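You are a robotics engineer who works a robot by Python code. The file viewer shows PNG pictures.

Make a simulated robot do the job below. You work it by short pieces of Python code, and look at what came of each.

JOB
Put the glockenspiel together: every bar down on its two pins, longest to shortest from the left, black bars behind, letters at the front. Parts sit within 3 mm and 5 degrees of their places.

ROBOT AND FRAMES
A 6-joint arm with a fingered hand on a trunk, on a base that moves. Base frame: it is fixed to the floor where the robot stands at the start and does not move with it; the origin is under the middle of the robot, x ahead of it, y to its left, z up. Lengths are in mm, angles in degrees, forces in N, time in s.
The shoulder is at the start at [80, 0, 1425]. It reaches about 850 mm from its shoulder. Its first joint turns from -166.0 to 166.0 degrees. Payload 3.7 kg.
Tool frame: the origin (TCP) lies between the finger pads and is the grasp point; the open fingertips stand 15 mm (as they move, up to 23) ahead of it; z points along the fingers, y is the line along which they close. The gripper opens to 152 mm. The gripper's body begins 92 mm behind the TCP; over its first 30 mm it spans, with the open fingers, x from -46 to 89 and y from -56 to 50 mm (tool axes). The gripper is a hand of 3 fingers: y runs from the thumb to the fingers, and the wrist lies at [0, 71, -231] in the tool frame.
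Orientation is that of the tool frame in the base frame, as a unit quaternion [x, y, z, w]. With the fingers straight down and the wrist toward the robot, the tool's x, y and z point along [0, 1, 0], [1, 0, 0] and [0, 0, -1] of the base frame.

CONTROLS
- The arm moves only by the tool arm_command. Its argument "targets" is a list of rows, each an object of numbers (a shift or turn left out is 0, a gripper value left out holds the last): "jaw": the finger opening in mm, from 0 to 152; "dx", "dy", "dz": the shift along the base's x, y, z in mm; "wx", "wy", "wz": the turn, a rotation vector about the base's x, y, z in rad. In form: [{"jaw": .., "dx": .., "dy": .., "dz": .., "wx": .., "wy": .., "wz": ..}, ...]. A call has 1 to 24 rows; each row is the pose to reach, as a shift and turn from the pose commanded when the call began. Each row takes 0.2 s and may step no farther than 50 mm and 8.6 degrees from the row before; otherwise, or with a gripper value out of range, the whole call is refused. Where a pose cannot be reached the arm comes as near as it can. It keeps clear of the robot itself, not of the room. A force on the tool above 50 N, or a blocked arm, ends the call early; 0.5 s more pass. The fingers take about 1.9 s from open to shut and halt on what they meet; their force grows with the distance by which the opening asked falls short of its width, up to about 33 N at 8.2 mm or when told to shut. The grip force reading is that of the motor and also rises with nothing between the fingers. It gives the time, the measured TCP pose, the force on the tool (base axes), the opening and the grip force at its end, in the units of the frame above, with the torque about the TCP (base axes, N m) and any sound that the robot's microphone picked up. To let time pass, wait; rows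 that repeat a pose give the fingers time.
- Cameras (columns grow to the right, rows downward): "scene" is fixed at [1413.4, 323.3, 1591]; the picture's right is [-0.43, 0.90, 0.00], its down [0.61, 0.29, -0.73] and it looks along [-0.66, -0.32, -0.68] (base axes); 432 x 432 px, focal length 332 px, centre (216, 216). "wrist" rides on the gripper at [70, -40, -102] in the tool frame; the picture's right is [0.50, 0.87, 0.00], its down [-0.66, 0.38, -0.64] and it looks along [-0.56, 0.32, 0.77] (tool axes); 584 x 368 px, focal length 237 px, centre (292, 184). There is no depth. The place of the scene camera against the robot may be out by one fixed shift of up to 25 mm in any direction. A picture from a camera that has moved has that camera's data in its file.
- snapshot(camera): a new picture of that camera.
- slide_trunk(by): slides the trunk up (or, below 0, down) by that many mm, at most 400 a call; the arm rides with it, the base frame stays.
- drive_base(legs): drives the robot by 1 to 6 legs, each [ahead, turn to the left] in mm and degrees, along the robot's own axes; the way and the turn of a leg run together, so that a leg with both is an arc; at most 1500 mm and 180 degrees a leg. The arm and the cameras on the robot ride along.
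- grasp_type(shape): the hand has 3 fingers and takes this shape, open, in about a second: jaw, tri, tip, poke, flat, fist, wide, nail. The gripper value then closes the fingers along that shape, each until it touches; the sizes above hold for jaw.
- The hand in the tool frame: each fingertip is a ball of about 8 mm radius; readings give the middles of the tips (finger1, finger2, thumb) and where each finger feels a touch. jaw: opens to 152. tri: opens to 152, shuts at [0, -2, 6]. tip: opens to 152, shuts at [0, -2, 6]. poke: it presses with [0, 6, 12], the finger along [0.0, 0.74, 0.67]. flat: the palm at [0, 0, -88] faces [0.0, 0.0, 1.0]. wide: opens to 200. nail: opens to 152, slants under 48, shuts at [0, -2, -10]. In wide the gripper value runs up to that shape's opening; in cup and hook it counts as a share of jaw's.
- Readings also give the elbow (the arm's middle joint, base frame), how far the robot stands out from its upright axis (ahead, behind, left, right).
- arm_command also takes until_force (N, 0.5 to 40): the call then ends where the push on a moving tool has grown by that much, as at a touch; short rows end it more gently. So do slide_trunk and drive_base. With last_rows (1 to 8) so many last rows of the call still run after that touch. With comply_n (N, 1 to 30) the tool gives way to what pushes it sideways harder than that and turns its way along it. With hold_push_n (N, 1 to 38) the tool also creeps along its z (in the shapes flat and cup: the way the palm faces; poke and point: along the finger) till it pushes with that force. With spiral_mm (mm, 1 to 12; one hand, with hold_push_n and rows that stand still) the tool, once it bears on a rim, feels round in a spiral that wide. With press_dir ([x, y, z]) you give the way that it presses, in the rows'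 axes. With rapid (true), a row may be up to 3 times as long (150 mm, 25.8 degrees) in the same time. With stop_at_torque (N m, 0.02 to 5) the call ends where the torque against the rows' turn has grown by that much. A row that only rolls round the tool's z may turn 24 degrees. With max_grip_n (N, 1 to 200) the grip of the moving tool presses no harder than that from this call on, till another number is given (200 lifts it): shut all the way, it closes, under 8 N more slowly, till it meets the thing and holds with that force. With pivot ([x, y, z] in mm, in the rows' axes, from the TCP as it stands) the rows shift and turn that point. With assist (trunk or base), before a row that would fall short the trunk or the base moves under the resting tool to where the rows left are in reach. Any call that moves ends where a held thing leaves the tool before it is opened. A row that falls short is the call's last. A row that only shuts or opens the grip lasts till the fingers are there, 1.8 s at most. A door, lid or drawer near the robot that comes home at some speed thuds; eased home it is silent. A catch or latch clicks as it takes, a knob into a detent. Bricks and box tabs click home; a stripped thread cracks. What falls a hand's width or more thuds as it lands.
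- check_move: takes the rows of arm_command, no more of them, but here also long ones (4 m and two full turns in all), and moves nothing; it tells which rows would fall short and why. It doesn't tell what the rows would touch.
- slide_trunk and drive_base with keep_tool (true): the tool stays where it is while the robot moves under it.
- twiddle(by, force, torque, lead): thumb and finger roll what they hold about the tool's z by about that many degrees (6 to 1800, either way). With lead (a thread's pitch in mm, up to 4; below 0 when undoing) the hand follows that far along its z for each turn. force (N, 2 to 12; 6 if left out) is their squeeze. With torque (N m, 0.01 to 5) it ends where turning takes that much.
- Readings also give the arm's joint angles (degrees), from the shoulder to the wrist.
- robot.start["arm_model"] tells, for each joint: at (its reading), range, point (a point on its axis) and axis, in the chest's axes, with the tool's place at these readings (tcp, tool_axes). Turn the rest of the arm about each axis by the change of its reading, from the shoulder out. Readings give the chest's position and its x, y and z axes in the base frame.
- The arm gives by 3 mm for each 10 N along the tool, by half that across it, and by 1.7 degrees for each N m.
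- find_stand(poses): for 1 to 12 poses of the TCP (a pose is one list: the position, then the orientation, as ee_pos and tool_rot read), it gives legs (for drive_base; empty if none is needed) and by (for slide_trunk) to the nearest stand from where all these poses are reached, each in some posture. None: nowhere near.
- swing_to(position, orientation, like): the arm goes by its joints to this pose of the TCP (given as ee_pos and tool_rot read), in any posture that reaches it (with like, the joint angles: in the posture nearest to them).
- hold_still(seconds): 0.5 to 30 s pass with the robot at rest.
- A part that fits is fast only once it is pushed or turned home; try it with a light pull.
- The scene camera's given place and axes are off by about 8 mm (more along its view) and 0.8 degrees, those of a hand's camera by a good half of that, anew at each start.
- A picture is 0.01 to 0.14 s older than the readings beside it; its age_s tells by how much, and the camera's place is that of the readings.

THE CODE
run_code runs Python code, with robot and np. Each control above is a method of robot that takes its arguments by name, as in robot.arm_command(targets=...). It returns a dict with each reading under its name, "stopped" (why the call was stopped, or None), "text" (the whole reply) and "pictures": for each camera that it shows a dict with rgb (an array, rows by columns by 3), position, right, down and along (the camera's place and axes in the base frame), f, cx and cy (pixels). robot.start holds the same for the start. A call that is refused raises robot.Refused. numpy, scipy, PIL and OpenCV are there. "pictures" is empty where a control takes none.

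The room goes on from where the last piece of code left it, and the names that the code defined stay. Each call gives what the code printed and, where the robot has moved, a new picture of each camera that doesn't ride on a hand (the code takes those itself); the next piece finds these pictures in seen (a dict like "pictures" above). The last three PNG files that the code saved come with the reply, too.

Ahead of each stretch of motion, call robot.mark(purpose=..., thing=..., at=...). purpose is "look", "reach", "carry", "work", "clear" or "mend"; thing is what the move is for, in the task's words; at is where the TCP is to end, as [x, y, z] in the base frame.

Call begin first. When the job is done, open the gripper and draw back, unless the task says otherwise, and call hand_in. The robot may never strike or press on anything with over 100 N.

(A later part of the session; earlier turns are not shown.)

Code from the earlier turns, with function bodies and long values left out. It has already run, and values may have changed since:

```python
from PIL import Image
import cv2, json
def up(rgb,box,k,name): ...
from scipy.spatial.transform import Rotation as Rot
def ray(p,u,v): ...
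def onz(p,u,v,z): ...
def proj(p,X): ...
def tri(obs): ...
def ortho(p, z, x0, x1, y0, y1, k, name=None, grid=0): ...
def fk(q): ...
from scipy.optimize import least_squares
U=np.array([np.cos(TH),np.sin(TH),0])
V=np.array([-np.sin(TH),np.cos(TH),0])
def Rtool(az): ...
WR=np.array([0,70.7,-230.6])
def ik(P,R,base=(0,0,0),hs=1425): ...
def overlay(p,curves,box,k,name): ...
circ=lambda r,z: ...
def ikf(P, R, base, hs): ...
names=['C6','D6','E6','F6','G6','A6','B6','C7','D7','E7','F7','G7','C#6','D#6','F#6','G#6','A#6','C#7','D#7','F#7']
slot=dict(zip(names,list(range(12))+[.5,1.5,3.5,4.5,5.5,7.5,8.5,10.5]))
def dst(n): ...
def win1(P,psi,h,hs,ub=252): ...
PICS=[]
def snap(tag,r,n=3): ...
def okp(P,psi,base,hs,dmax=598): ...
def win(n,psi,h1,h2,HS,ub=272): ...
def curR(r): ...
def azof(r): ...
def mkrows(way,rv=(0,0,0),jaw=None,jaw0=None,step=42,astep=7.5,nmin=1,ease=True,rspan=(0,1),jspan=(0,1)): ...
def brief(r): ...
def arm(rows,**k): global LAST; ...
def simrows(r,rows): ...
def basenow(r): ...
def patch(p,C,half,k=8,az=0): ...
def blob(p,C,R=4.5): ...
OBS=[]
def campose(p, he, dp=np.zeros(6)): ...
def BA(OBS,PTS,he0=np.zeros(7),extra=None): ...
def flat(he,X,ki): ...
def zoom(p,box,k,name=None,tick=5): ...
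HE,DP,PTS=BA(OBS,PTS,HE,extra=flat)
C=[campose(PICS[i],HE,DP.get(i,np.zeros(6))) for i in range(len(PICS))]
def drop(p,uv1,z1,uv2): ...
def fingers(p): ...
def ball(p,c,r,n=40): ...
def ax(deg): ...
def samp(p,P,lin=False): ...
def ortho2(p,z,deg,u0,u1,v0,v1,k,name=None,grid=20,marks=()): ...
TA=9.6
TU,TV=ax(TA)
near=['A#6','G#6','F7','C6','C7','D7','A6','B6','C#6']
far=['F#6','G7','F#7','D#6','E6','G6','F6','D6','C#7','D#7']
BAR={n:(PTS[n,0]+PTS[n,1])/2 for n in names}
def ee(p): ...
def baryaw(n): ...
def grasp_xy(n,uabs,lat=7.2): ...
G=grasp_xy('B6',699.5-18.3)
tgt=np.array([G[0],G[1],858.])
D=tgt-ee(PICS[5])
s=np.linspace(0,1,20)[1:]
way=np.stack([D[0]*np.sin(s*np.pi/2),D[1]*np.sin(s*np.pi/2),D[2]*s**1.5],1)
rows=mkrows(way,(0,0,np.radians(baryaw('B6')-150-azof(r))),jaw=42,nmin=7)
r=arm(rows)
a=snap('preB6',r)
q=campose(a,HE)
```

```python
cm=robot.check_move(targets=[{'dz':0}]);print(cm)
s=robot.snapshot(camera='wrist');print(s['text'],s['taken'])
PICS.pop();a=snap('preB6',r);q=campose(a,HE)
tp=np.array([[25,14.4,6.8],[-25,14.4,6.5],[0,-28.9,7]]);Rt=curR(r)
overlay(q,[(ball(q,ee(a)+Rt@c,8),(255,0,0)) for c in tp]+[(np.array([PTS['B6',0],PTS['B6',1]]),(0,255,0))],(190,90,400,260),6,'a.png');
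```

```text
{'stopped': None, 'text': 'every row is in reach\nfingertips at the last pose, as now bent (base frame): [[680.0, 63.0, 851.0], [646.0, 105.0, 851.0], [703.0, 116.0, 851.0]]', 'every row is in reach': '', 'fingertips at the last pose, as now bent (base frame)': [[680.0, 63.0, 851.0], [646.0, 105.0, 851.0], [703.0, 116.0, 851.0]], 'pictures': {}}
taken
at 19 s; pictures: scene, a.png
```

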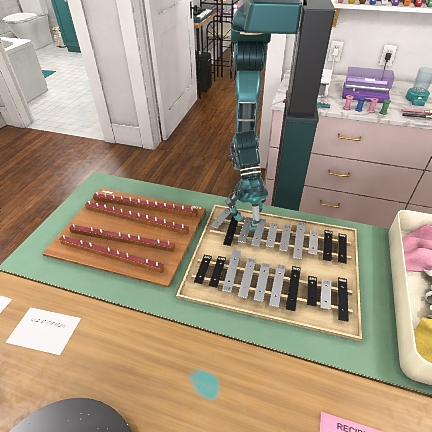

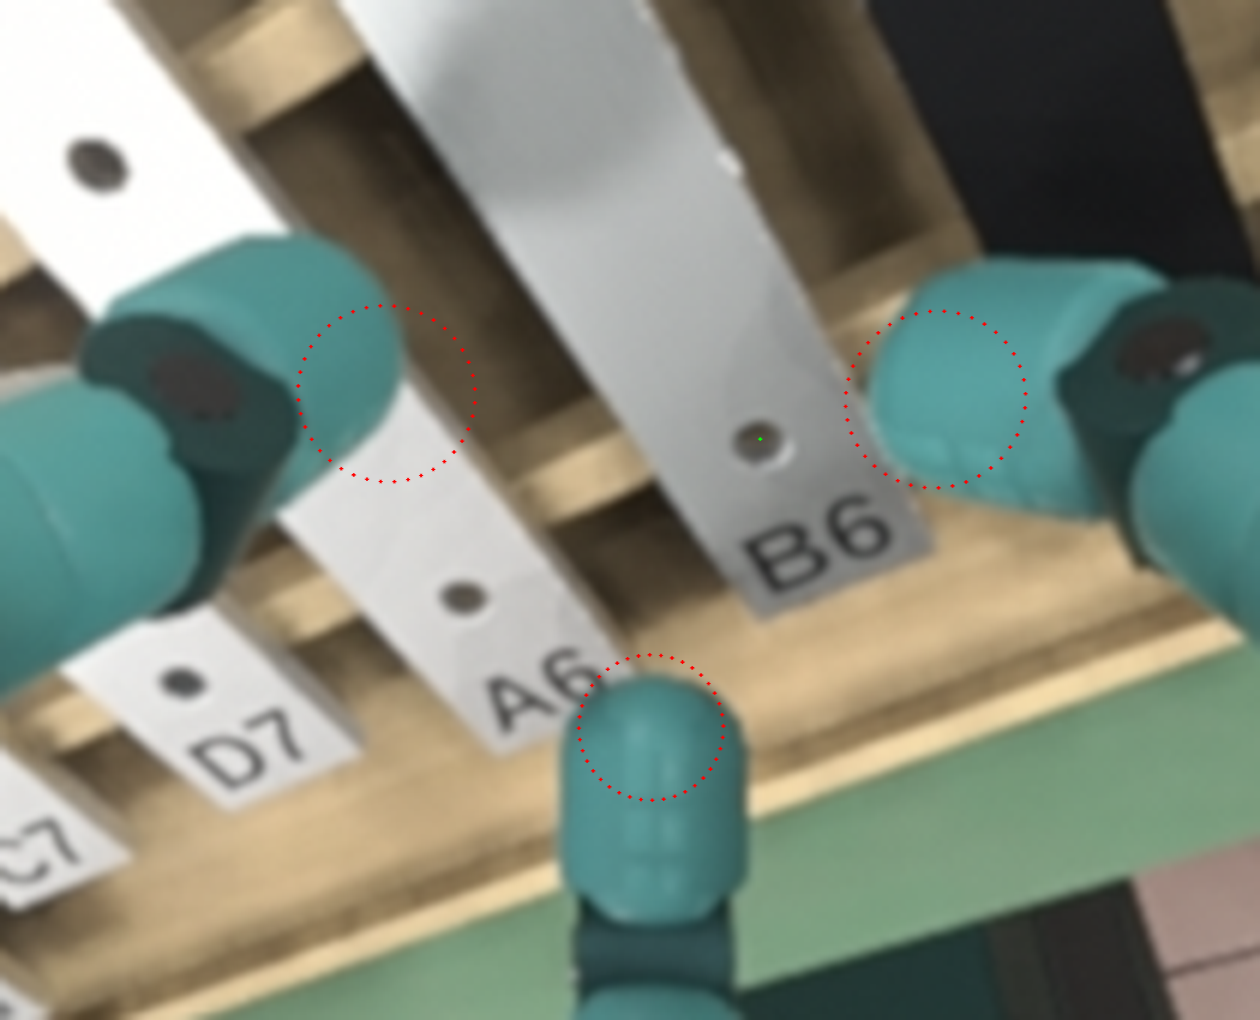

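```python
r=arm([dict(dz=-7.,jaw=42.),dict(dz=-13.,jaw=42.)]);print(r['fingertips'])
a=snap('preB6b',r);q=campose(a,HE)
overlay(q,[(ball(q,c,8),(255,0,0)) for c in fingers(q)]+[(np.array([PTS['B6',0],PTS['B6',1]]),(0,255,0))],(190,60,400,260),6,'a.png');
```

```text
t 20.2 ee [674.1, 95.3, 845.2] az -141.08 F [-0.1, 0.6, -0.4] w 42.2 g 0.1 q [-94.2, 22.0, 0.0, 114.4, 12.0, -97.7, 167.2] stop None
[[23.8, 14.5, 5.8], [-24.1, 14.7, 5.4], [-0.3, -29.0, 6.1]]
at 20 s; pictures: scene, a.png
```

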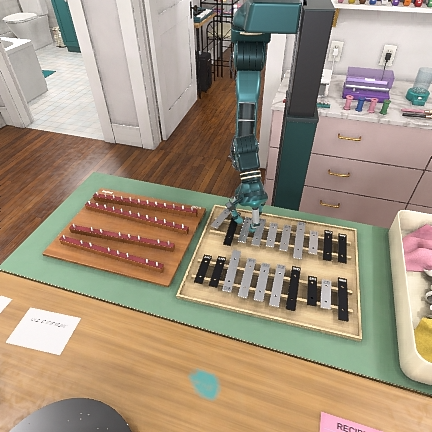

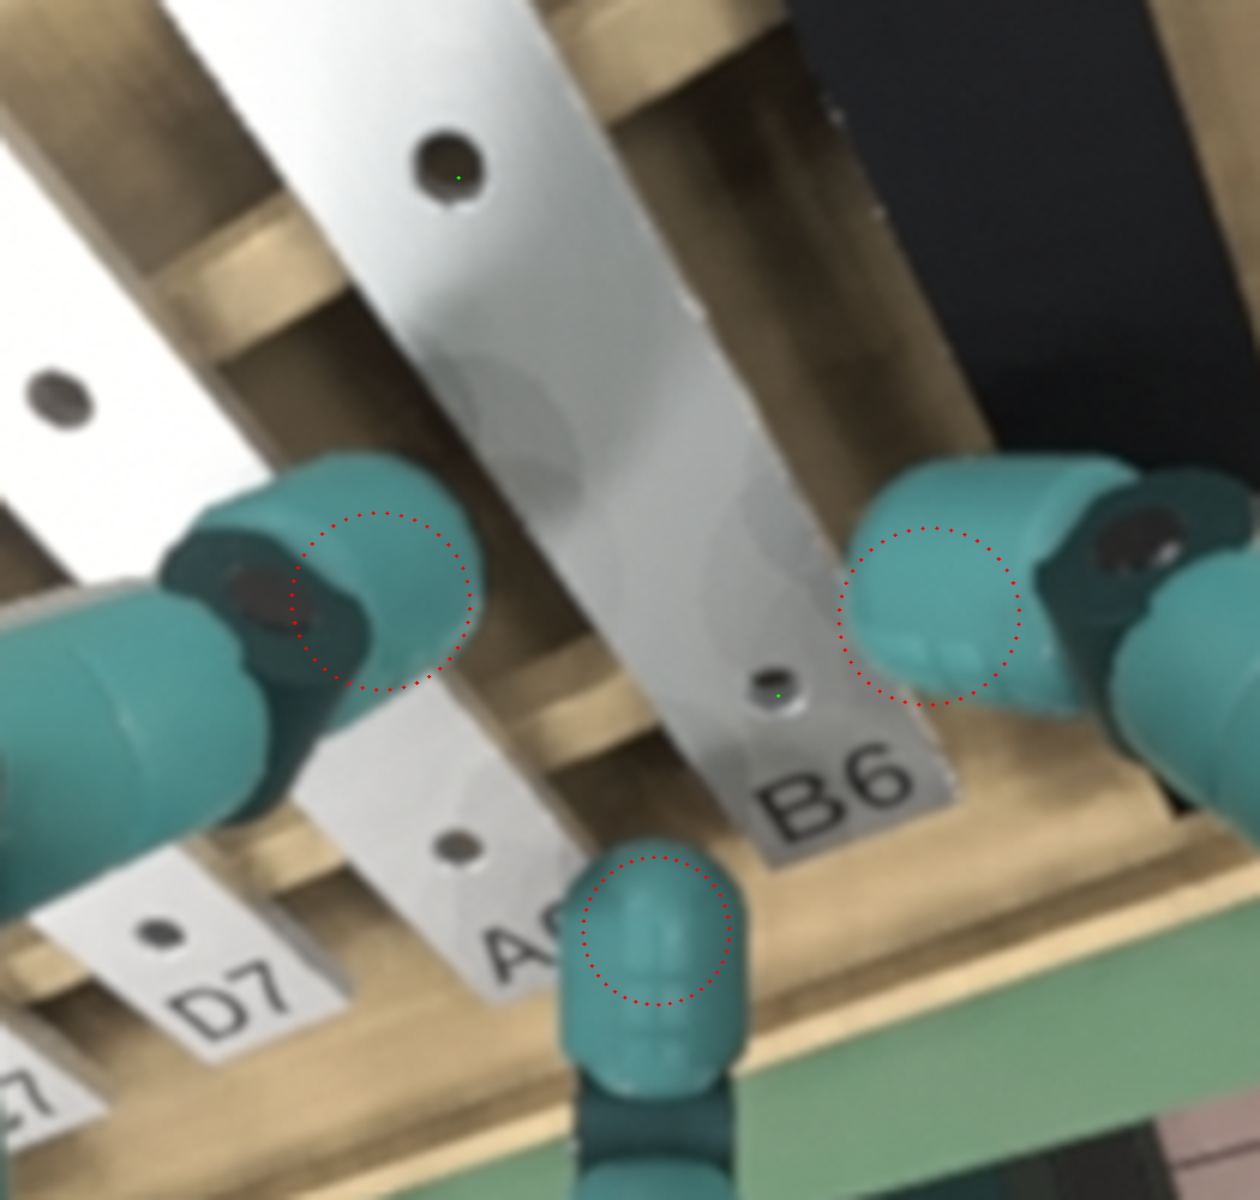

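```python
for ip in (6,7):
    for n,j in [('B6',0),('B6',1),('A6',0),('A6',1),('D7',0),('C7',0),('C6',0),('E7',0),('E7',1),('C#6',1)]:
        q=campose(PICS[ip],HE);b=blob(q,PTS[n,j],4.8)
        if b is None: continue
        e=b[0]-proj(q,PTS[n,j]);good=b[2]<.2*b[1]/1.7 and np.abs(e).max()<3.5
        print(ip,n,j,e.round(1),round(b[1]),round(b[2],1),good)
        if good: OBS.append((ip,(n,j),*b[0],.35 if n!='E7' else .8))
HE,DP,PTS=BA(OBS,PTS,HE,extra=flat)
NOM=np.array([69.6,-40.2,-102.])
def toolpose(p,dp):
    q=campose(p,HE,dp);Rt=Rot.from_rotvec(dp[3:]).as_matrix()@Rot.from_quat(p['quat']).as_matrix()
    return q['position']-Rt@(NOM+HE[:3]),Rt
BAR={n:(PTS[n,0]+PTS[n,1])/2 for n in names}
T,Rt=toolpose(PICS[7],DP[7]);a_,b_=ax(baryaw('B6'))
def tipsat(w): r_=w/2+7.5;return np.array([[.866*r_,.5*r_,5.8],[-.866*r_,.5*r_,5.8],[0,-r_,5.8]])
for t_ in tipsat(42):
    X=T+Rt@t_;print('u',round(X@TU,1),'lat',round((X-BAR['B6'])@b_,1),'z',round(X[2]-BAR['B6'][2],1))
print(T,BAR['B6'],baryaw('B6'),np.degrees(np.arctan2(Rt[1,1],Rt[0,1])))
```

```text
6 B6 0 [-0.5  0.4] 157 6.7 True
6 B6 1 [-0.4  0.7] 317 22.4 True
6 A6 0 [-0.2  0.6] 236 6.5 True
6 A6 1 [-0.3  0.9] 315 0.4 True
6 D7 0 [-0.3  0.6] 267 3.5 True
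6 C7 0 [-0.3  0.8] 297 3.4 True
6 C6 0 [-2.3 -0.5] 67 18.2 False
6 E7 0 [-0.8  0.1] 141 3.5 True
6 E7 1 [-1.1  1. ] 179 3.5 True
7 B6 0 [-0.8 -2. ] 181 8.7 True
7 B6 1 [-1.5 -1.8] 311 20.8 True
7 A6 0 [-0.8 -1.1] 204 8.1 True
7 A6 1 [-1.4 -1.1] 319 0.3 True
7 D7 0 [-0.9 -1.1] 251 2.7 True
7 C7 0 [-6.6 -1.4] 69 19.7 False
7 C6 0 [4.1 1.2] 14 6.7 False
7 E7 0 [-1.  -1.9] 143 3.6 True
7 E7 1 [-1.2 -1.8] 167 3.3 True
he [ 4.01 -5.94 -0.09] [ 0.61 -0.2  -0.13] -0.0004 sd [0.73 0.87 2.54] [0.09 0.09 0.21] 0.0022
1 tray0 38 rms 0.14 [ 0.1  0.2 -0. ] [0.02 0.05 0.02]
2 sweep1 17 rms 0.22 [-0.2 -0.1  0.1] [0.01 0.04 0.05]
4 overB6 27 rms 0.17 [ 0.   0.4 -0.3] [ 0.03  0.02 -0.  ]
5 nearB6 12 rms 0.13 [ 0.4 -0.3  0.2] [ 0.01  0.   -0.01]
6 preB6 8 rms 0.11 [ 0.4 -0.1 -0.2] [-0.05 -0.04 -0.01]
7 preB6b 7 rms 0.18 [-0.6 -0.2  0.2] [-0.02  0.08 -0.03]
u 679.7 lat -20.8 z 15.7
u 655.6 lat 21.9 z 15.8
u 704.9 lat 22.1 z 15.7
[673.68149512  95.00211789 844.68306089] [693.13146287  90.10948474 823.15311216] 8.564970883929393 -141.11279675045333
at 20 s; pictures: none, as the robot has not moved
```

```python
d=a_*1.8-b_*.6
r=arm([dict(dx=d[0],dy=d[1],dz=-5.),dict(dx=d[0],dy=d[1],dz=-10.),dict(dx=d[0],dy=d[1],dz=-13.),dict(dx=d[0],dy=d[1],dz=-15.4)],until_force=3);print(r['text'])
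a=snap('atB6',r);q=campose(a,HE)
overlay(q,[(ball(q,c,8),(255,0,0)) for c in fingers(q)]+[(np.array([PTS['B6',0],PTS['B6',1]]),(0,255,0))],(190,40,400,260),5,'a.png');
```

```text
t 21.3 ee [676.2, 94.0, 830.5] az -141.08 F [0.3, 1.4, 1.2] w 42.6 g 0.1 q [-94.1, 20.9, 0.0, 112.6, 12.0, -94.8, 166.5] stop None
clock: 21.3
ee_pos: [676.2, 94.0, 830.5]
tool_rot: [0.902, -0.431, 0.0, -0.001]
ft_force: [0.3, 1.4, 1.2]
wrist_torque: [0.0, -0.03, 0.0]
gripper_width: 42.6
grip_force: 0.1
shape: jaw
fingertips: [[23.8, 14.5, 5.8], [-24.3, 14.1, 5.8], [-0.3, -29.0, 6.1]]
touch: [[32.8, 19.1, 7.9], -, -]
joint angles: [-94.1, 20.9, 0.0, 112.6, 12.0, -94.8, 166.5]
elbow: [419.8, -24.0, 908.6]
joints allow a turn about the tool's z of: [0.0, -60.0]
trunk travel left (down, up): [-571.0, 269.0]
robot x, y, heading: [256.4, 0.5, -74.1]
stands out: [268.0, 268.0, 523.0, 304.0]
chest position: [253.6, -0.9, 1213.4]
chest axes: [[0.2769, -0.9609, 0.0002], [0.9609, 0.2769, 0.0], [-0.0001, 0.0002, 1.0]]
stops so far: 1
at 21 s; pictures: scene, a.png
```

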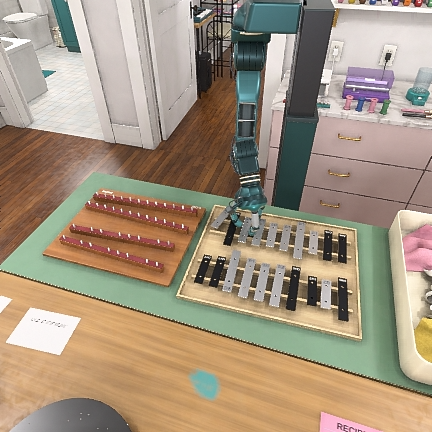

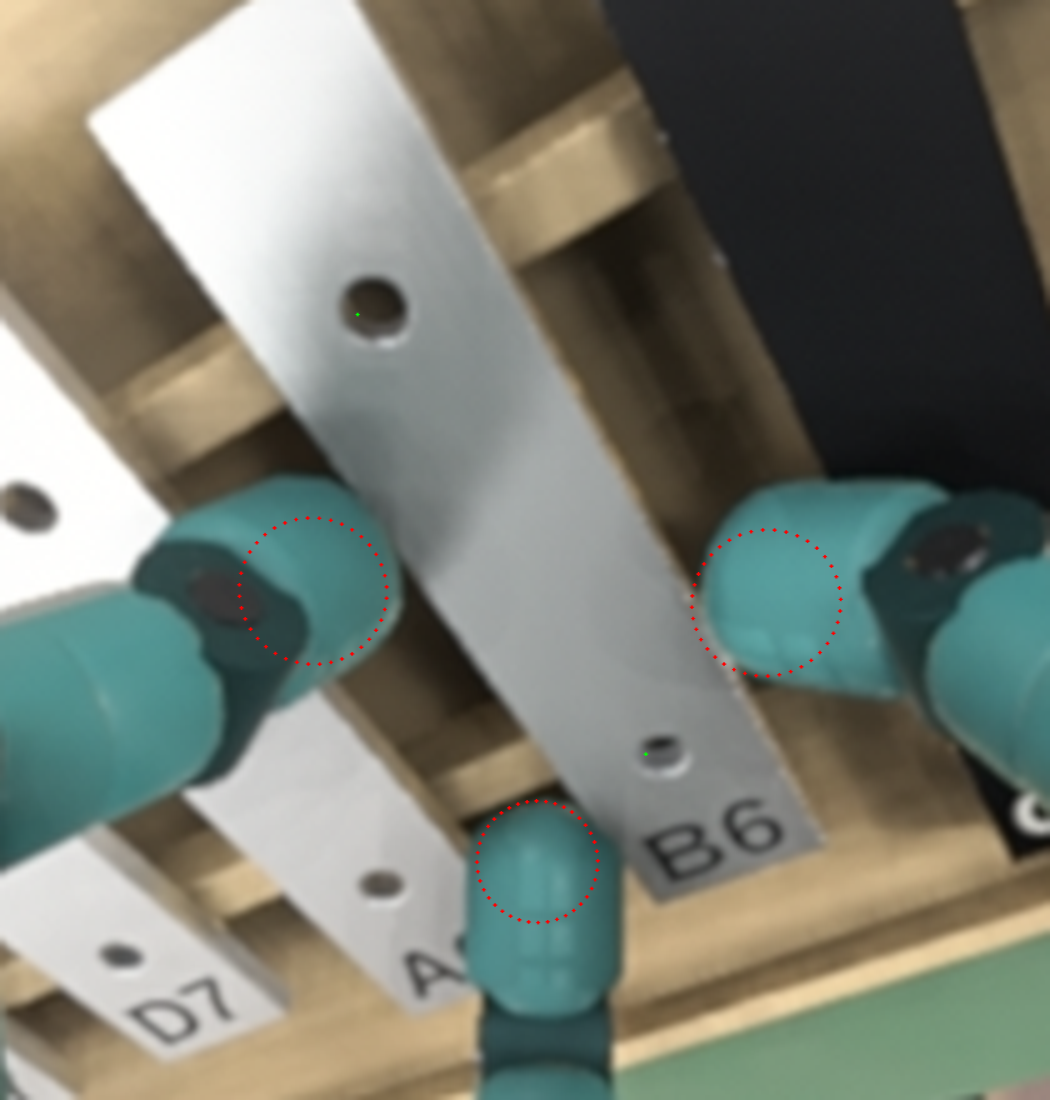

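```python
r=arm([dict(dz=-1.3),dict(dz=-1.3,jaw=0.)],max_grip_n=12);print(r['text'])
a=snap('gripB6',r);q=campose(a,HE)
overlay(q,[(ball(q,c,8),(255,0,0)) for c in fingers(q)]+[(np.array([PTS['B6',0],PTS['B6',1]]),(0,255,0))],(190,40,400,260),5,'a.png');
```

```text
t 22.3 ee [675.9, 93.8, 828.8] az -141.08 F [-2.2, 0.3, 1.6] w 35.4 g 12.4 q [-93.9, 20.7, 0.0, 112.5, 12.1, -94.6, 166.4] stop None
clock: 22.3
ee_pos: [675.9, 93.8, 828.8]
tool_rot: [0.902, -0.431, -0.001, 0.0]
ft_force: [-2.2, 0.3, 1.6]
wrist_torque: [0.01, 0.1, 0.03]
gripper_width: 35.4
grip_force: 12.4
shape: jaw
fingertips: [[21.9, 13.6, 6.0], [-21.3, 11.8, 4.8], [-0.4, -23.2, 5.3]]
touch: [[17.0, 9.9, 6.2], [-18.5, 12.2, 8.2], [5.9, -18.8, 5.9]]
joint angles: [-93.9, 20.7, 0.0, 112.5, 12.1, -94.6, 166.4]
elbow: [418.3, -25.7, 904.3]
joints allow a turn about the tool's z of: [0.0, -60.0]
trunk travel left (down, up): [-571.0, 269.0]
robot x, y, heading: [256.4, 0.5, -74.1]
stands out: [268.0, 268.0, 522.0, 304.0]
chest position: [253.5, -1.0, 1213.3]
chest axes: [[0.2769, -0.9609, 0.0001], [0.9609, 0.2769, 0.0001], [-0.0001, 0.0001, 1.0]]
stops so far: 1
at 22 s; pictures: scene, a.png
```

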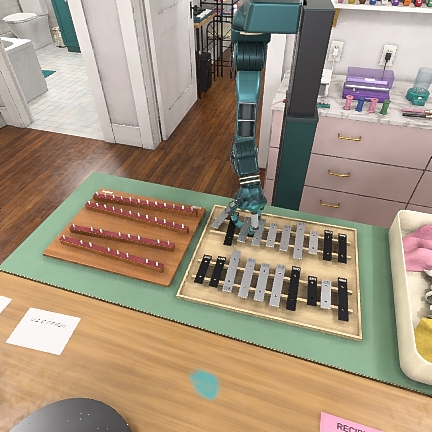

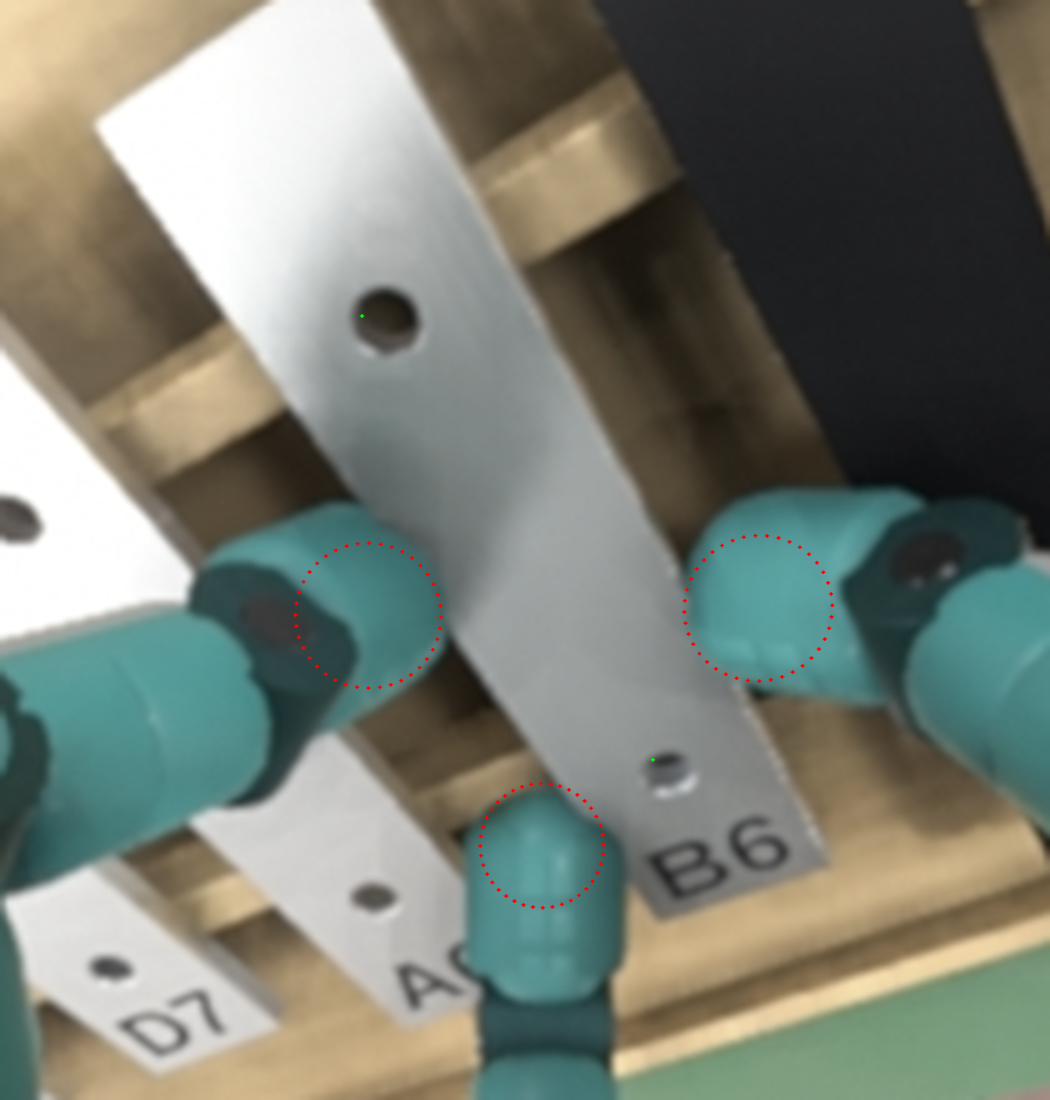

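```python
semi=dict(zip(names,[0,2,4,5,7,9,11,12,14,16,17,19,1,3,6,8,10,13,15,18]))
sp={n:np.linalg.norm(PTS[n,0]-PTS[n,1]) for n in names}
k_=np.array([semi[n] for n in names]);co=np.polyfit(k_,np.log([sp[n] for n in names]),1);print(np.exp(co),2**(-1/24),[round(sp[n]-np.exp(np.polyval(co,semi[n])),2) for n in names])
SP={n:float(np.mean([sp[m]*2**(semi[m]/24) for m in names if '#' not in m])*2**(-semi[n]/24)) for n in names};print(SP['C6'])
def alpha(p):
    if 'al' not in p:
        L=(p['rgb'].astype(np.float32)/255)**2.2
        Wt=np.clip(L[...,2]-.27*L[...,0],0,None)/.55;Rn=np.clip(L[...,0]-1.3*L[...,2],0,None)/.7
        p['al']=Wt/(Wt+1.6*Rn+1e-3)
    return p['al']
def pinmodel(F):
    x0,y0,ang,pitch,dub,zf,dvb=F;a,b=ax(ang);o={}
    for n in names:
        c=np.array([x0,y0,zf])-b*pitch*slot[n]+((a*dub+b*dvb) if '#' in n else 0)
        o[n,0]=c-a*SP[n]/2;o[n,1]=c+a*SP[n]/2
    return o
F=np.array([693+43.6*.988,-105+43.6*.15,8.6,32,165,835,0]);PM=pinmodel(F)
C=[campose(PICS[i],HE,DP.get(i,np.zeros(6))) for i in range(len(PICS))]
for i,nm,box,k in ((3,'a.png',(100,0,520,190),3),(2,'b.png',(200,150,390,290),6)):
    overlay(C[i],[(np.array(list(PM.values())),(0,0,255)),(np.array(list(PM.values()))+[0,0,12.6],(0,200,0))],box,k,nm)
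```

```text
[ 0.97165019 87.41229534] 0.9715319411536059 [np.float64(0.05), np.float64(-0.04), np.float64(0.05), np.float64(-0.17), np.float64(0.11), np.float64(-0.18), np.float64(-0.36), np.float64(-0.09), np.float64(-0.04), np.float64(-0.02), np.float64(-0.22), np.float64(0.05), np.float64(0.25), np.float64(-0.2), np.float64(0.17), np.float64(-0.43), np.float64(0.41), np.float64(0.15), np.float64(0.76), np.float64(-0.26)]
87.41630850321076
at 22 s; pictures: a.png, b.png
```

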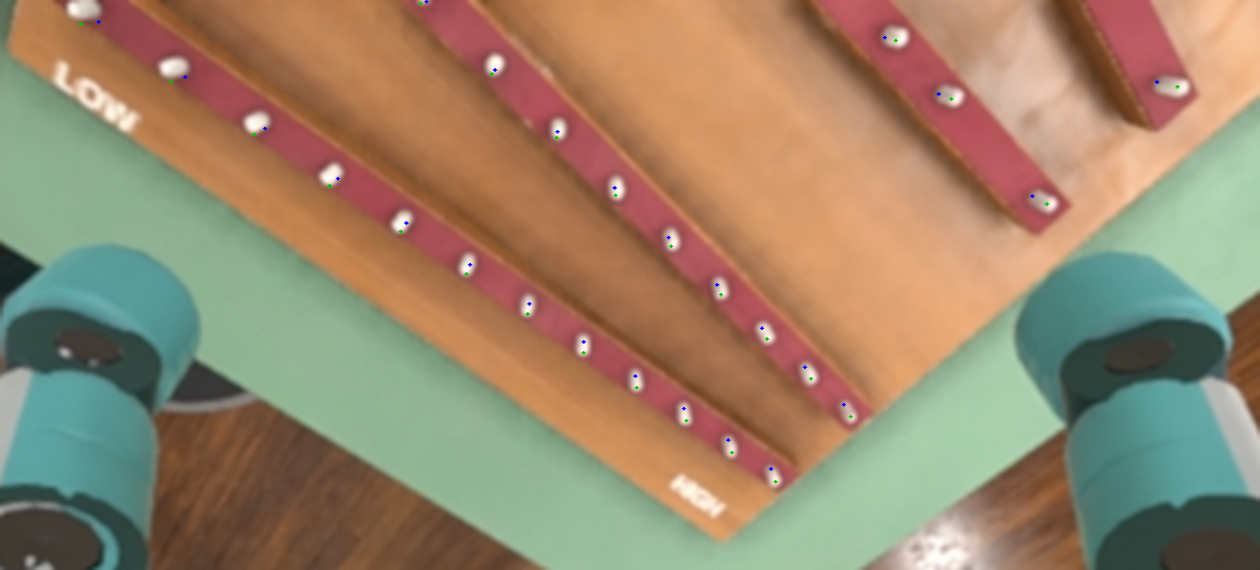

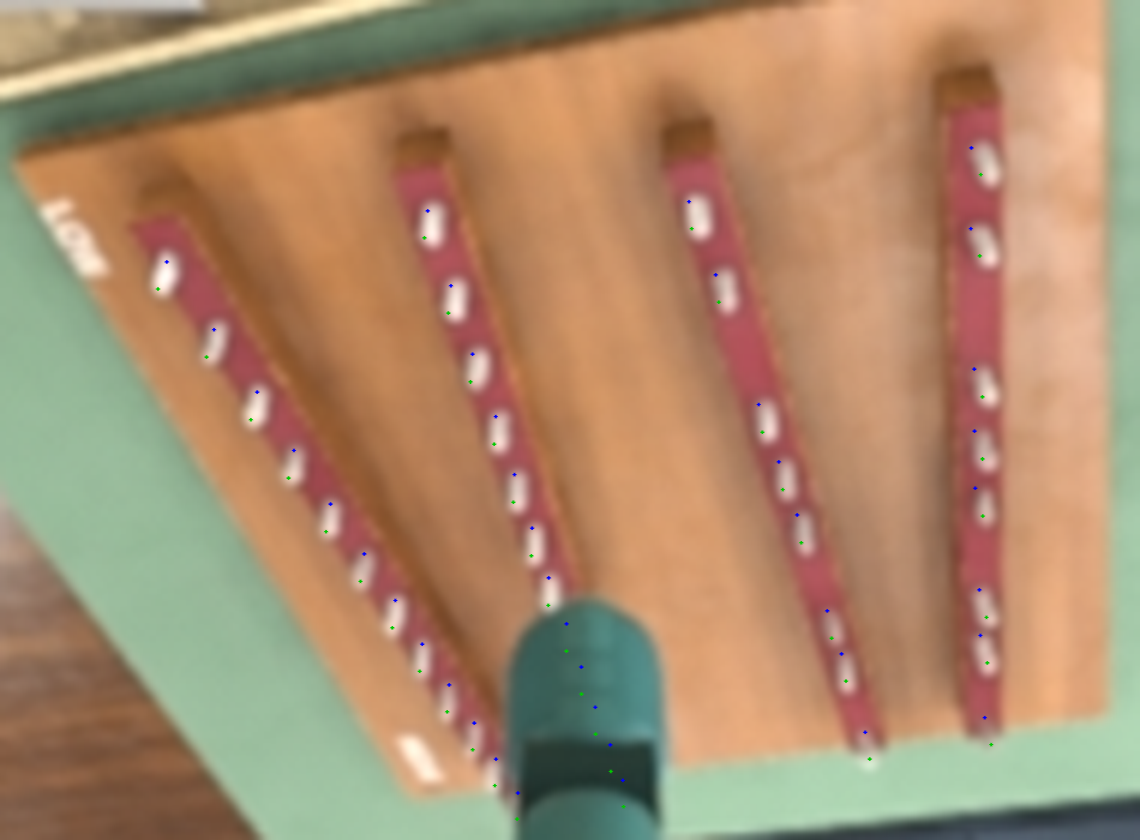

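```python
from scipy import ndimage as ndi
def pinblob(p,q,X,h=12.6,rp=2.9):
    """centroid of the white blob nearest to the predicted pin"""
    al=alpha(p);c=proj(q,X+[0,0,h*.47]);dist=(X-q['position'])@q['along']
    if dist<20: return None
    s=q['f']/dist;R=int(s*14+5)
    u0,v0=int(c[0])-R,int(c[1])-R
    if not(2<c[0]<582 and 2<c[1]<366): return None
    ua,va=max(u0,0),max(v0,0);A=al[va:v0+2*R+1,ua:u0+2*R+1]
    lab,n=ndi.label(A>.35)
    best=None
    for l in range(1,n+1):
        m=lab==l
        if m[0].any() or m[-1].any() or m[:,0].any() or m[:,-1].any(): continue
        m2=ndi.binary_dilation(m);wt=np.clip((A-.15)/.6,0,1)*m2;vv,uu=np.mgrid[:A.shape[0],:A.shape[1]]
        cc=np.array([(wt*uu).sum(),(wt*vv).sum()])/wt.sum()+[ua+.5,va+.5];e=np.linalg.norm(cc-c)
        if e<4*s+2 and (best is None or e<best[0]): best=(e,cc,wt.sum())
    return best
po=[]
for i in (2,3,4,5):
    for k,X in PM.items():
        b=pinblob(PICS[i],C[i],X)
        if b and b[2]>8: po.append((i,k,b[1]))
def f(x):
    M=pinmodel(x[:7]);res=[]
    for j,i in enumerate((2,3,4,5)):
        dp=DP.get(i,np.zeros(6))+x[7+6*j:13+6*j];q=campose(PICS[i],HE,dp);res.append(x[7+6*j:13+6*j]/(np.r_[[.6]*3,[.0018]*3]*(1 if i==3 else .4)))
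        res+= [(proj(q,M[k]+[0,0,5.9])-uv)/.3 for ii,k,uv in po if ii==i]
    return np.concatenate(res)
s=least_squares(f,np.r_[F,np.zeros(24)],loss='soft_l1',x_scale='jac');F=s.x[:7];PM=pinmodel(F);print(len(po),F.round(2),np.median(np.abs(s.fun)),s.x[7:].round(3))
print(PM['B6',0],PM['B6',1])
robot.mark(purpose='carry',thing='bar B6',at=[745,-285,852])
r=arm([dict(dz=3.),dict(dz=10.),dict(dz=25.),dict(dz=42.),dict(dz=50.)]);print(r['text'])
a=snap('liftB6',r);zoom(a,(190,20,400,260),5,'a.png',10);
```

```text
51 [ 7.3875e+02 -9.6610e+01  8.0700e+00  3.2110e+01  1.6516e+02  8.3766e+02
 -3.0000e-02] 0.19448941922111848 [ 0.012  0.015  0.005 -0.    -0.    -0.    -0.414 -0.139 -0.044 -0.
  0.001  0.001  0.085  0.006 -0.02   0.    -0.     0.    -0.038  0.001
  0.022 -0.     0.    -0.   ]
[ 734.29315136 -291.8204076   837.65826366] [ 797.28734972 -282.89105224  837.65826366]
t 23.8 ee [675.4, 93.7, 878.8] az -141.44 F [1.0, -0.1, -0.3] w 31.1 g 9.6 q [-94.1, 26.1, 0.0, 116.6, 12.0, -103.8, 168.7] stop None
clock: 23.8
ee_pos: [675.4, 93.7, 878.8]
tool_rot: [0.901, -0.434, -0.001, 0.0]
ft_force: [1.0, -0.1, -0.3]
wrist_torque: [-0.02, 0.0, -0.02]
gripper_width: 31.1
grip_force: 9.6
shape: jaw
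fingertips: [[21.9, 13.6, 6.0], [-14.5, 9.1, 2.8], [0.4, -18.0, 4.8]]
touch: [[17.3, 10.8, 7.1], [-11.2, 11.0, 9.2], [5.1, -19.6, 13.1]]
joint angles: [-94.1, 26.1, 0.0, 116.6, 12.0, -103.8, 168.7]
elbow: [445.7, -16.6, 920.7]
joints allow a turn about the tool's z of: [0.0, -40.0]
trunk travel left (down, up): [-571.0, 269.0]
robot x, y, heading: [256.4, 0.5, -74.1]
stands out: [268.0, 268.0, 522.0, 304.0]
chest position: [253.8, -1.0, 1213.3]
chest axes: [[0.2768, -0.9609, 0.0001], [0.9609, 0.2768, -0.0001], [0.0001, 0.0001, 1.0]]
stops so far: 1
at 24 s; pictures: scene, a.png
```

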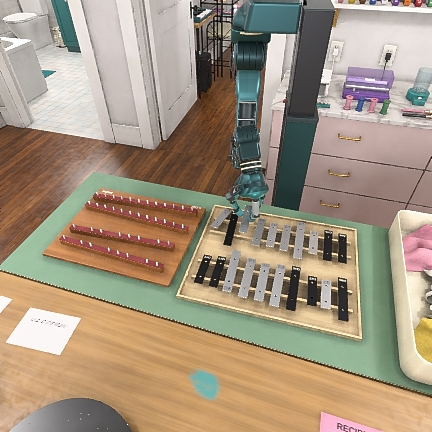

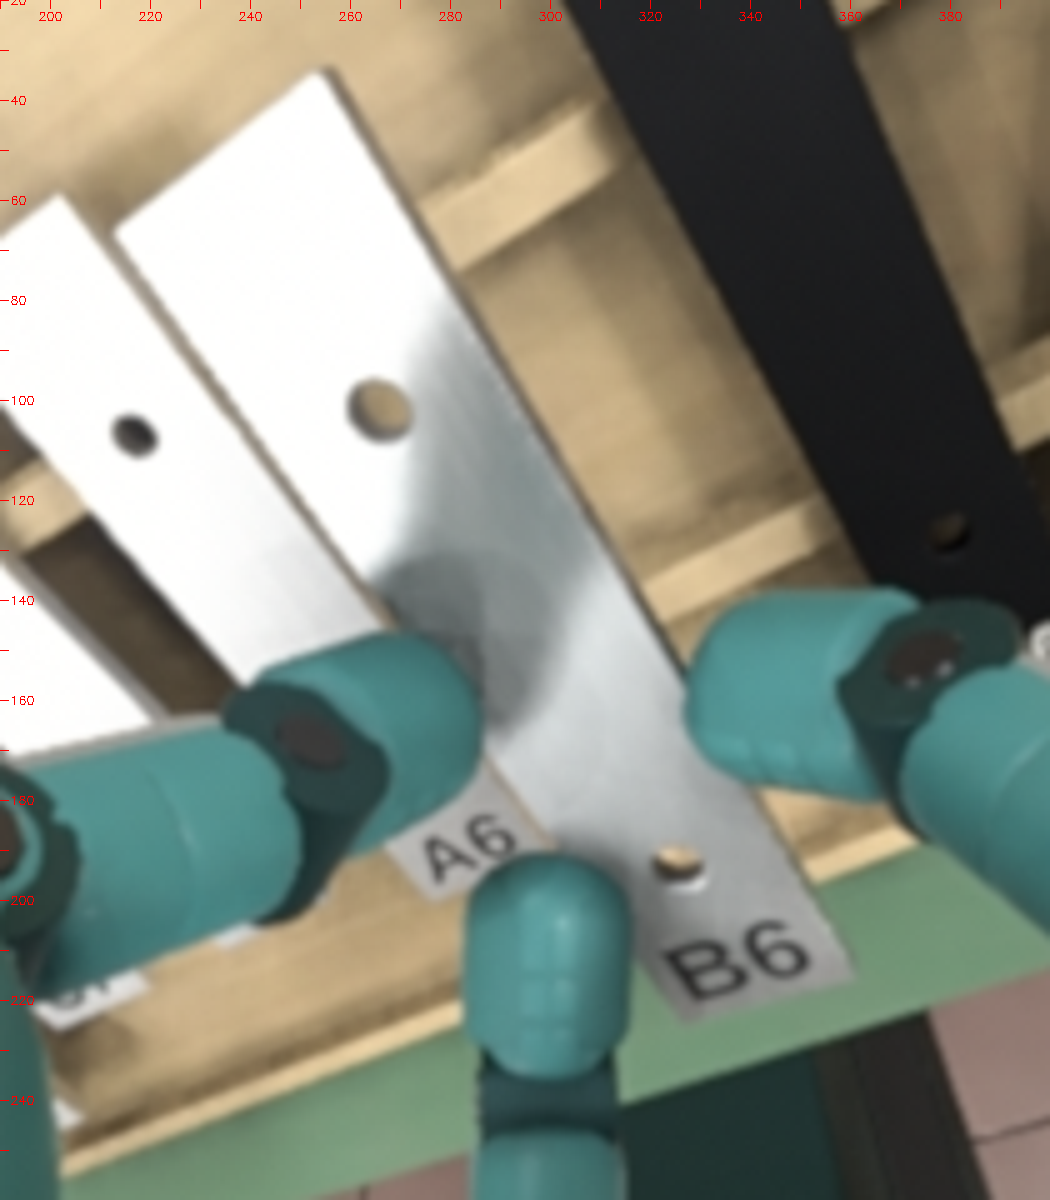

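```python
robot.mark(purpose='mend',thing='bar B6',at=[676,94,834])
r=arm([dict(dz=-10.),dict(dz=-24.),dict(dz=-33.),dict(dz=-38.),dict(dz=-42.),dict(dz=-45.)],until_force=3);print(r['text'])
a=snap('backB6',r);zoom(a,(190,20,400,260),5,'a.png',10);
```

```text
t 26.1 ee [676.5, 92.7, 833.9] az -141.54 F [0.8, -0.2, 1.8] w 31.9 g 9.5 q [-94.0, 21.2, 0.0, 113.0, 11.8, -95.4, 166.9] stop None
clock: 26.1
ee_pos: [676.5, 92.7, 833.9]
tool_rot: [0.901, -0.435, 0.002, -0.001]
ft_force: [0.8, -0.2, 1.8]
wrist_torque: [0.04, -0.07, -0.04]
gripper_width: 31.9
grip_force: 9.5
shape: jaw
fingertips: [[21.9, 13.6, 6.0], [-14.5, 9.1, 2.8], [0.4, -18.0, 4.8]]
touch: [[17.0, 9.8, 6.8], [-10.9, 12.3, 10.5], [3.7, -17.8, 12.6]]
joint angles: [-94.0, 21.2, 0.0, 113.0, 11.8, -95.4, 166.9]
elbow: [423.1, -23.0, 909.9]
joints allow a turn about the tool's z of: [0.0, -60.0]
trunk travel left (down, up): [-571.0, 269.0]
robot x, y, heading: [256.4, 0.5, -74.1]
stands out: [268.0, 268.0, 522.0, 304.0]
chest position: [253.3, -1.1, 1213.4]
chest axes: [[0.2769, -0.9609, 0.0], [0.9609, 0.2769, 0.0003], [-0.0003, 0.0, 1.0]]
stops so far: 1
at 26 s; pictures: scene, a.png
```

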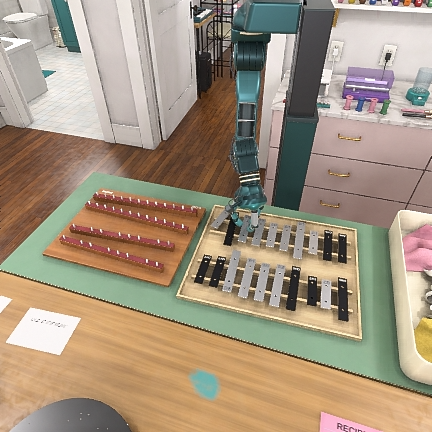

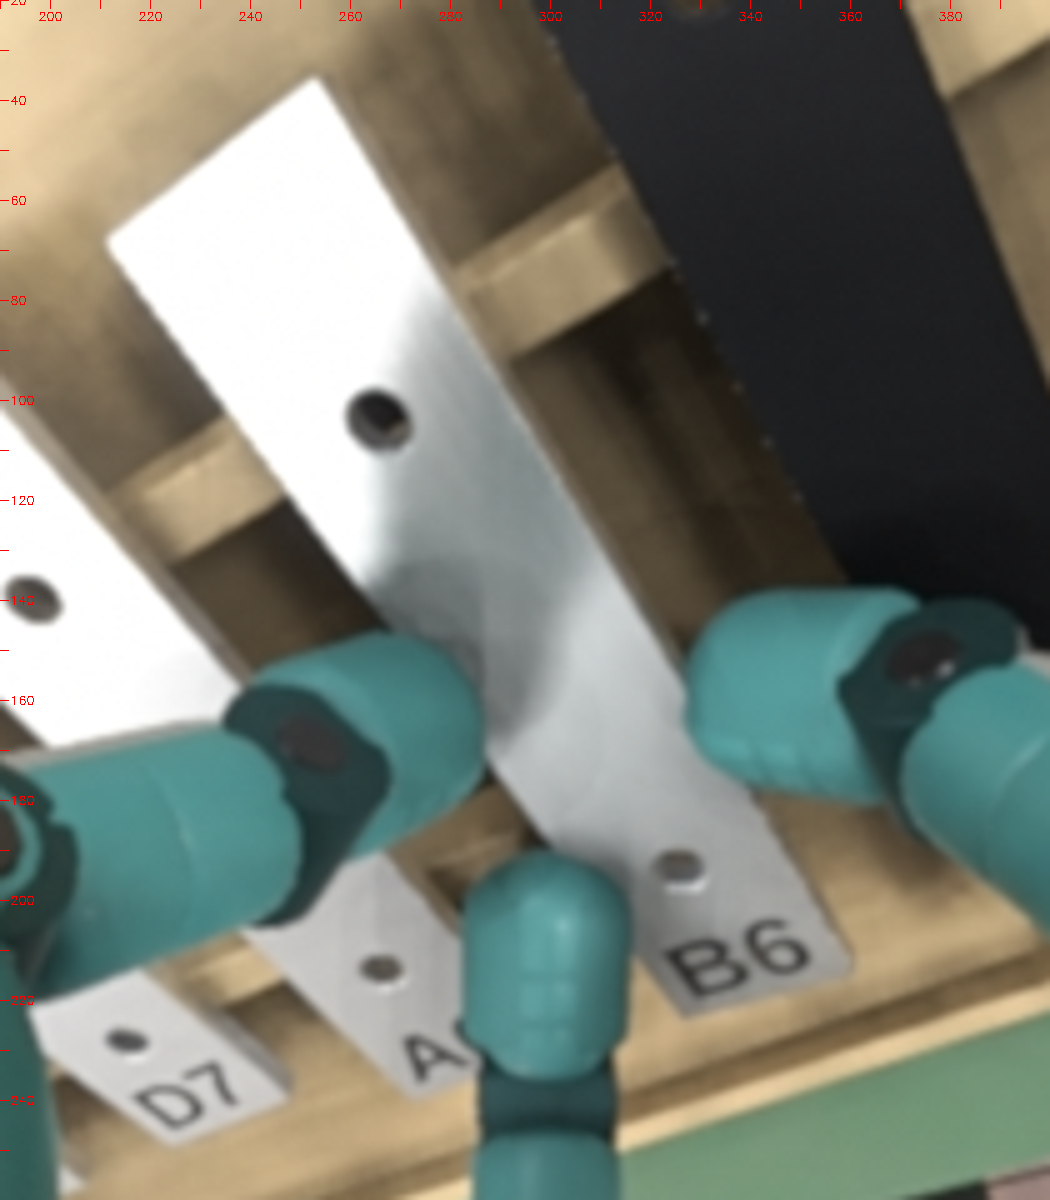

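```python
FD={'f1':np.array([.866,.5,0]),'f2':np.array([-.866,.5,0]),'th':np.array([0,-1.,0])}
VAR={'A':(180,'th'),'D':(-60,'f1'),'E':(60,'f2')}
def pinchpose(P,yaw,var,lean,rr=24.5):
    """TCP pose for the pinch point P (middle between the two pinching tips' dome centres)"""
    psi,third=VAR[var];a,b=ax(yaw)
    R=Rot.from_rotvec(-b*np.radians(lean)).as_matrix()@Rtool(yaw+psi)
    return np.asarray(P)-R@(-FD[third]*rr/2+[0,0,5.8]),R
T,R=pinchpose([700,0,825],0,'A',35);print(T.round(1),R.round(2),(T+R@WR).round(0))
def okq(P,var,lean,base,hs,dmax=596):
    sg=set()
    for dz in (0,35):
        T,R=pinchpose(P+[0,0,dz],9,var,lean);q,d,e=ikf(T,R,base,hs)
        if q is None or d>dmax or q[5]<-112 or q[5]>-15 or abs(q[6])>168 or q[3]>142 or abs(q[4])>155: return None
        eu=e@U
        if (e[2]<935 and eu>=537) or (eu<537 and np.hypot(537-eu,max(e[2]-815,0))<105): return None
    return 1 if var!='A' else np.sign(q[6])
def runs(L):
    out=[]
    for x in L:
        if out and x-out[-1][1]<=10: out[-1][1]=int(x)
        else: out.append([int(x),int(x)])
    return out
for nm,ub,h in (('facing',262,0),('parallel',240,-90)):
  for var in 'ADE':
    for lean in (30,40):
      for hs in (1200,1260,1320):
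        b=U*ub
        print(nm,var,lean,hs,[runs([v for v in range(-650,660,10) if okq(U*u+V*v+[0,0,z],var,lean,(b[0],b[1],9+h),hs)]) for u,z in ((700,825),(716,850),(885,825),(881,850))])
```

```text
[706.7  -0.  836.8] [[-0.   -0.82  0.57]
 [-1.    0.    0.  ]
 [-0.   -0.57 -0.82]] [517.   0. 985.]
facing A 30 1200 [[[-520, -110], [110, 520]], [[-530, -120], [120, 530]], [[-410, -240], [240, 410]], [[-430, -230], [230, 430]]]
facing A 30 1260 [[[-500, -40], [40, 500]], [[-500, -60], [60, 500]], [[-380, -70], [70, 380]], [[-400, -80], [80, 400]]]
facing A 30 1320 [[[-460, -30], [30, 460]], [[-470, -40], [40, 470]], [[-330, -50], [50, 330]], [[-360, -60], [60, 360]]]
facing A 40 1200 [[[-520, -100], [100, 520]], [[-530, -120], [120, 530]], [[-420, -260], [260, 420]], [[-440, -260], [260, 440]]]
facing A 40 1260 [[[-490, -30], [30, 490]], [[-500, -30], [30, 500]], [[-380, -50], [50, 380]], [[-400, -60], [60, 400]]]
facing A 40 1320 [[[-450, -30], [30, 450]], [[-460, -20], [20, 460]], [[-330, -50], [50, 330]], [[-360, -40], [40, 360]]]
facing D 30 1200 [[[300, 560]], [[330, 560]], [[120, 400]], [[170, 410]]]
facing D 30 1260 [[[170, 540]], [[220, 540]], [[-240, -230], [-20, 370]], [[50, 390]]]
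facing D 30 1320 [[[50, 510]], [[90, 510]], [[-190, 320]], [[-220, 350]]]
facing D 40 1200 [[[220, 580]], [[270, 580]], [[-320, -310], [240, 440]], [[220, 450]]]
facing D 40 1260 [[[60, 550]], [[110, 560]], [[-280, 410]], [[-300, -270], [-70, 430]]]
facing D 40 1320 [[[-40, 520]], [[-10, 530]], [[-240, 360]], [[-260, 390]]]
facing E 30 1200 [[[-560, -300]], [[-560, -330]], [[-400, -120]], [[-410, -170]]]
facing E 30 1260 [[[-540, -170]], [[-540, -220]], [[-370, 20], [230, 240]], [[-390, -50]]]
facing E 30 1320 [[[-510, -50]], [[-510, -90]], [[-320, 190]], [[-350, 220]]]
facing E 40 1200 [[[-580, -220]], [[-580, -270]], [[-440, -240], [310, 320]], [[-450, -220]]]
facing E 40 1260 [[[-550, -60]], [[-560, -110]], [[-410, 280]], [[-430, 70], [270, 300]]]
facing E 40 1320 [[[-520, 40]], [[-530, 10]], [[-360, 240]], [[-390, 260]]]
parallel A 30 1200 [[[-560, -170], [10, 400]], [[-560, -180], [20, 400]], [[-370, -170], [10, 210]], [[-390, -180], [20, 230]]]
parallel A 30 1260 [[[-530, -140], [-20, 370]], [[-530, -160], [0, 370]], [[-320, -150], [-10, 160]], [[-350, -160], [0, 190]]]
parallel A 30 1320 [[[-490, -130], [-30, 330]], [[-490, -140], [-20, 330]], [[-240, -130], [-30, 80]], [[-290, -140], [-20, 130]]]
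parallel A 40 1200 [[[-560, -140], [-20, 400]], [[-560, -160], [0, 400]], [[-390, -150], [-10, 230]], [[-410, -160], [0, 250]]]
parallel A 40 1260 [[[-520, -120], [-40, 360]], [[-530, -130], [-30, 370]], [[-340, -130], [-30, 180]], [[-370, -130], [-30, 210]]]
parallel A 40 1320 [[[-480, -110], [-50, 320]], [[-490, -120], [-40, 330]], [[-250, -210], [50, 90]], [[-300, -190], [30, 140]]]
parallel D 30 1200 [[[140, 410]], [[170, 400]], [[-120, 80]], [[-160, 130]]]
parallel D 30 1260 [[[30, 380]], [[60, 380]], [], [[-80, 40]]]
parallel D 30 1320 [[[-100, 350]], [[-60, 350]], [], []]
parallel D 40 1200 [[[60, 430]], [[100, 430]], [[-230, 200]], [[-260, 220]]]
parallel D 40 1260 [[[-80, 410]], [[-40, 410]], [[-170, 130]], [[-210, 180]]]
parallel D 40 1320 [[[-410, -340], [-250, 370]], [[-410, -380], [-190, 370]], [], [[-120, 90]]]
parallel E 30 1200 [[[-570, -300]], [[-560, -330]], [[-240, -40]], [[-290, 0]]]
parallel E 30 1260 [[[-540, -190]], [[-540, -220]], [], [[-200, -80]]]
parallel E 30 1320 [[[-510, -60]], [[-510, -100]], [], []]
parallel E 40 1200 [[[-590, -220]], [[-590, -260]], [[-360, 70]], [[-380, 100]]]
parallel E 40 1260 [[[-570, -80]], [[-570, -120]], [[-290, 10]], [[-340, 50]]]
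parallel E 40 1320 [[[-530, 90], [180, 250]], [[-530, 30], [220, 250]], [], [[-250, -40]]]
at 26 s; pictures: none, as the robot has not moved
```

```python
for us in (240,290,340):
  for lean in (30,38,45):
    for hs in (1240,1290,1340,1390):
        b=U*(us-80)
        print(us,lean,hs,[runs([v for v in range(-650,660,10) if okq(U*u+V*v+[0,0,z],'D',lean,(b[0],b[1],9),hs,600)]) for u,z in ((700,825),(716,845),(885,825),(881,845))])
```

```text
240 30 1240 [[[150, 480]], [[170, 470]], [[20, 110]], [[-50, 180]]]
240 30 1290 [[[50, 450]], [[70, 450]], [], []]
240 30 1340 [[[-300, -270], [-80, 420]], [[-290, -280], [-50, 420]], [], []]
240 30 1390 [[[-250, 370]], [[-250, 370]], [], []]
240 38 1240 [[[70, 500]], [[100, 490]], [[-110, 230]], [[-140, 270]]]
240 38 1290 [[[-350, -340], [-40, 470]], [[-350, -350], [-20, 470]], [[-30, 150]], [[-90, 210]]]
240 38 1340 [[[-320, 440]], [[-320, 440]], [], []]
240 38 1390 [[[-270, 390]], [[-270, 400]], [], []]
240 45 1240 [[[-390, -390], [-20, 510]], [[-390, -390], [10, 510]], [[-160, 290]], [[-190, 310]]]
240 45 1290 [[[-360, -320], [-140, 480]], [[-360, -330], [-120, 480]], [[-100, 230]], [[-140, 260]]]
240 45 1340 [[[-330, 450]], [[-330, 450]], [], [[-60, 180]]]
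240 45 1390 [[[-280, 400]], [[-290, 410]], [], []]
290 30 1240 [[[190, 520]], [[220, 510]], [[-170, 290]], [[-190, 320]]]
290 30 1290 [[[90, 500]], [[120, 490]], [[-120, 250]], [[-150, 280]]]
290 30 1340 [[[-10, 460]], [[20, 470]], [[-30, 150]], [[-90, 210]]]
290 30 1390 [[[-300, -210], [-180, 420]], [[-310, -270], [-110, 430]], [], []]
290 38 1240 [[[110, 530]], [[140, 530]], [[-220, 340]], [[-240, 360]]]
290 38 1290 [[[0, 510]], [[30, 510]], [[-180, 300]], [[-210, 330]]]
290 38 1340 [[[-360, -340], [-100, 480]], [[-360, -350], [-70, 480]], [[-120, 240]], [[-150, 280]]]
290 38 1390 [[[-320, 440]], [[-320, 440]], [[40, 80]], [[-70, 190]]]
290 45 1240 [[[20, 540]], [[60, 540]], [[-250, 370]], [[-270, 390]]]
290 45 1290 [[[-400, -400], [-70, 520]], [[-400, -400], [-50, 520]], [[-210, 330]], [[-240, 360]]]
290 45 1340 [[[-360, -290], [-210, 490]], [[-370, -320], [-170, 490]], [[-150, 280]], [[-190, 310]]]
290 45 1390 [[[-320, 440]], [[-330, 450]], [[-50, 180]], [[-110, 240]]]
340 30 1240 [[[220, 550]], [[250, 550]], [[-260, -260], [30, 380]], [[80, 400]]]
340 30 1290 [[[110, 530]], [[140, 530]], [[-230, 350]], [[-250, -210], [-50, 370]]]
340 30 1340 [[[20, 500]], [[40, 500]], [[-180, 300]], [[-210, 330]]]
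340 30 1390 [[[-340, -330], [-80, 460]], [[-350, -350], [-50, 470]], [[-100, 220]], [[-140, 270]]]
340 38 1240 [[[130, 560]], [[170, 560]], [[-290, -240], [-80, 420]], [[-310, -290], [0, 430]]]
340 38 1290 [[[30, 540]], [[60, 540]], [[-260, 380]], [[-280, 400]]]
340 38 1340 [[[-50, 510]], [[-30, 510]], [[-220, 340]], [[-240, 360]]]
340 38 1390 [[[-350, -310], [-160, 470]], [[-360, -330], [-130, 480]], [[-150, 270]], [[-190, 310]]]
340 45 1240 [[[40, 570]], [[80, 570]], [[-310, 440]], [[-330, -260], [-130, 450]]]
340 45 1290 [[[-40, 550]], [[-10, 550]], [[-280, 400]], [[-300, 420]]]
340 45 1340 [[[-390, -380], [-120, 510]], [[-400, -400], [-100, 520]], [[-240, 360]], [[-260, 380]]]
340 45 1390 [[[-350, 480]], [[-360, 480]], [[-170, 300]], [[-210, 330]]]
at 26 s; pictures: none, as the robot has not moved
```

```python
r=arm([dict(jaw=42.)]);print(r['fingertips'],r.get('touch'))
r=LAST=robot.slide_trunk(by=135);brief(r);print(r['fingertips'],r['chest position'])
a=snap('upB6',r);ortho2(campose(a,HE),823.2,TA,610,790,-150,130,4.5,'a.png',20,[(X,3.2,(0,255,0)) for k,X in PTS.items()]);
```

```text
t 27.0 ee [676.9, 93.8, 833.7] az -141.54 F [-1.1, 0.1, -0.1] w 40.8 g 0.0 q [-94.0, 21.2, 0.0, 112.9, 11.8, -95.4, 166.9] stop None
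[[25.8, 15.3, 6.5], [-25.7, 15.3, 5.8], [-0.4, -29.8, 6.7]] None
t 29.2 ee [677.7, 93.7, 968.3] az -141.54 F [-0.1, -0.5, -1.1] w 41.5 g 0.0 q [-94.0, 21.4, 0.0, 113.1, 11.8, -95.8, 167.0] stop None
[[25.8, 15.3, 6.5], [-25.7, 15.3, 5.8], [0.5, -30.0, 5.5]] [253.2, -0.1, 1344.9]
at 29 s; pictures: scene, a.png
```

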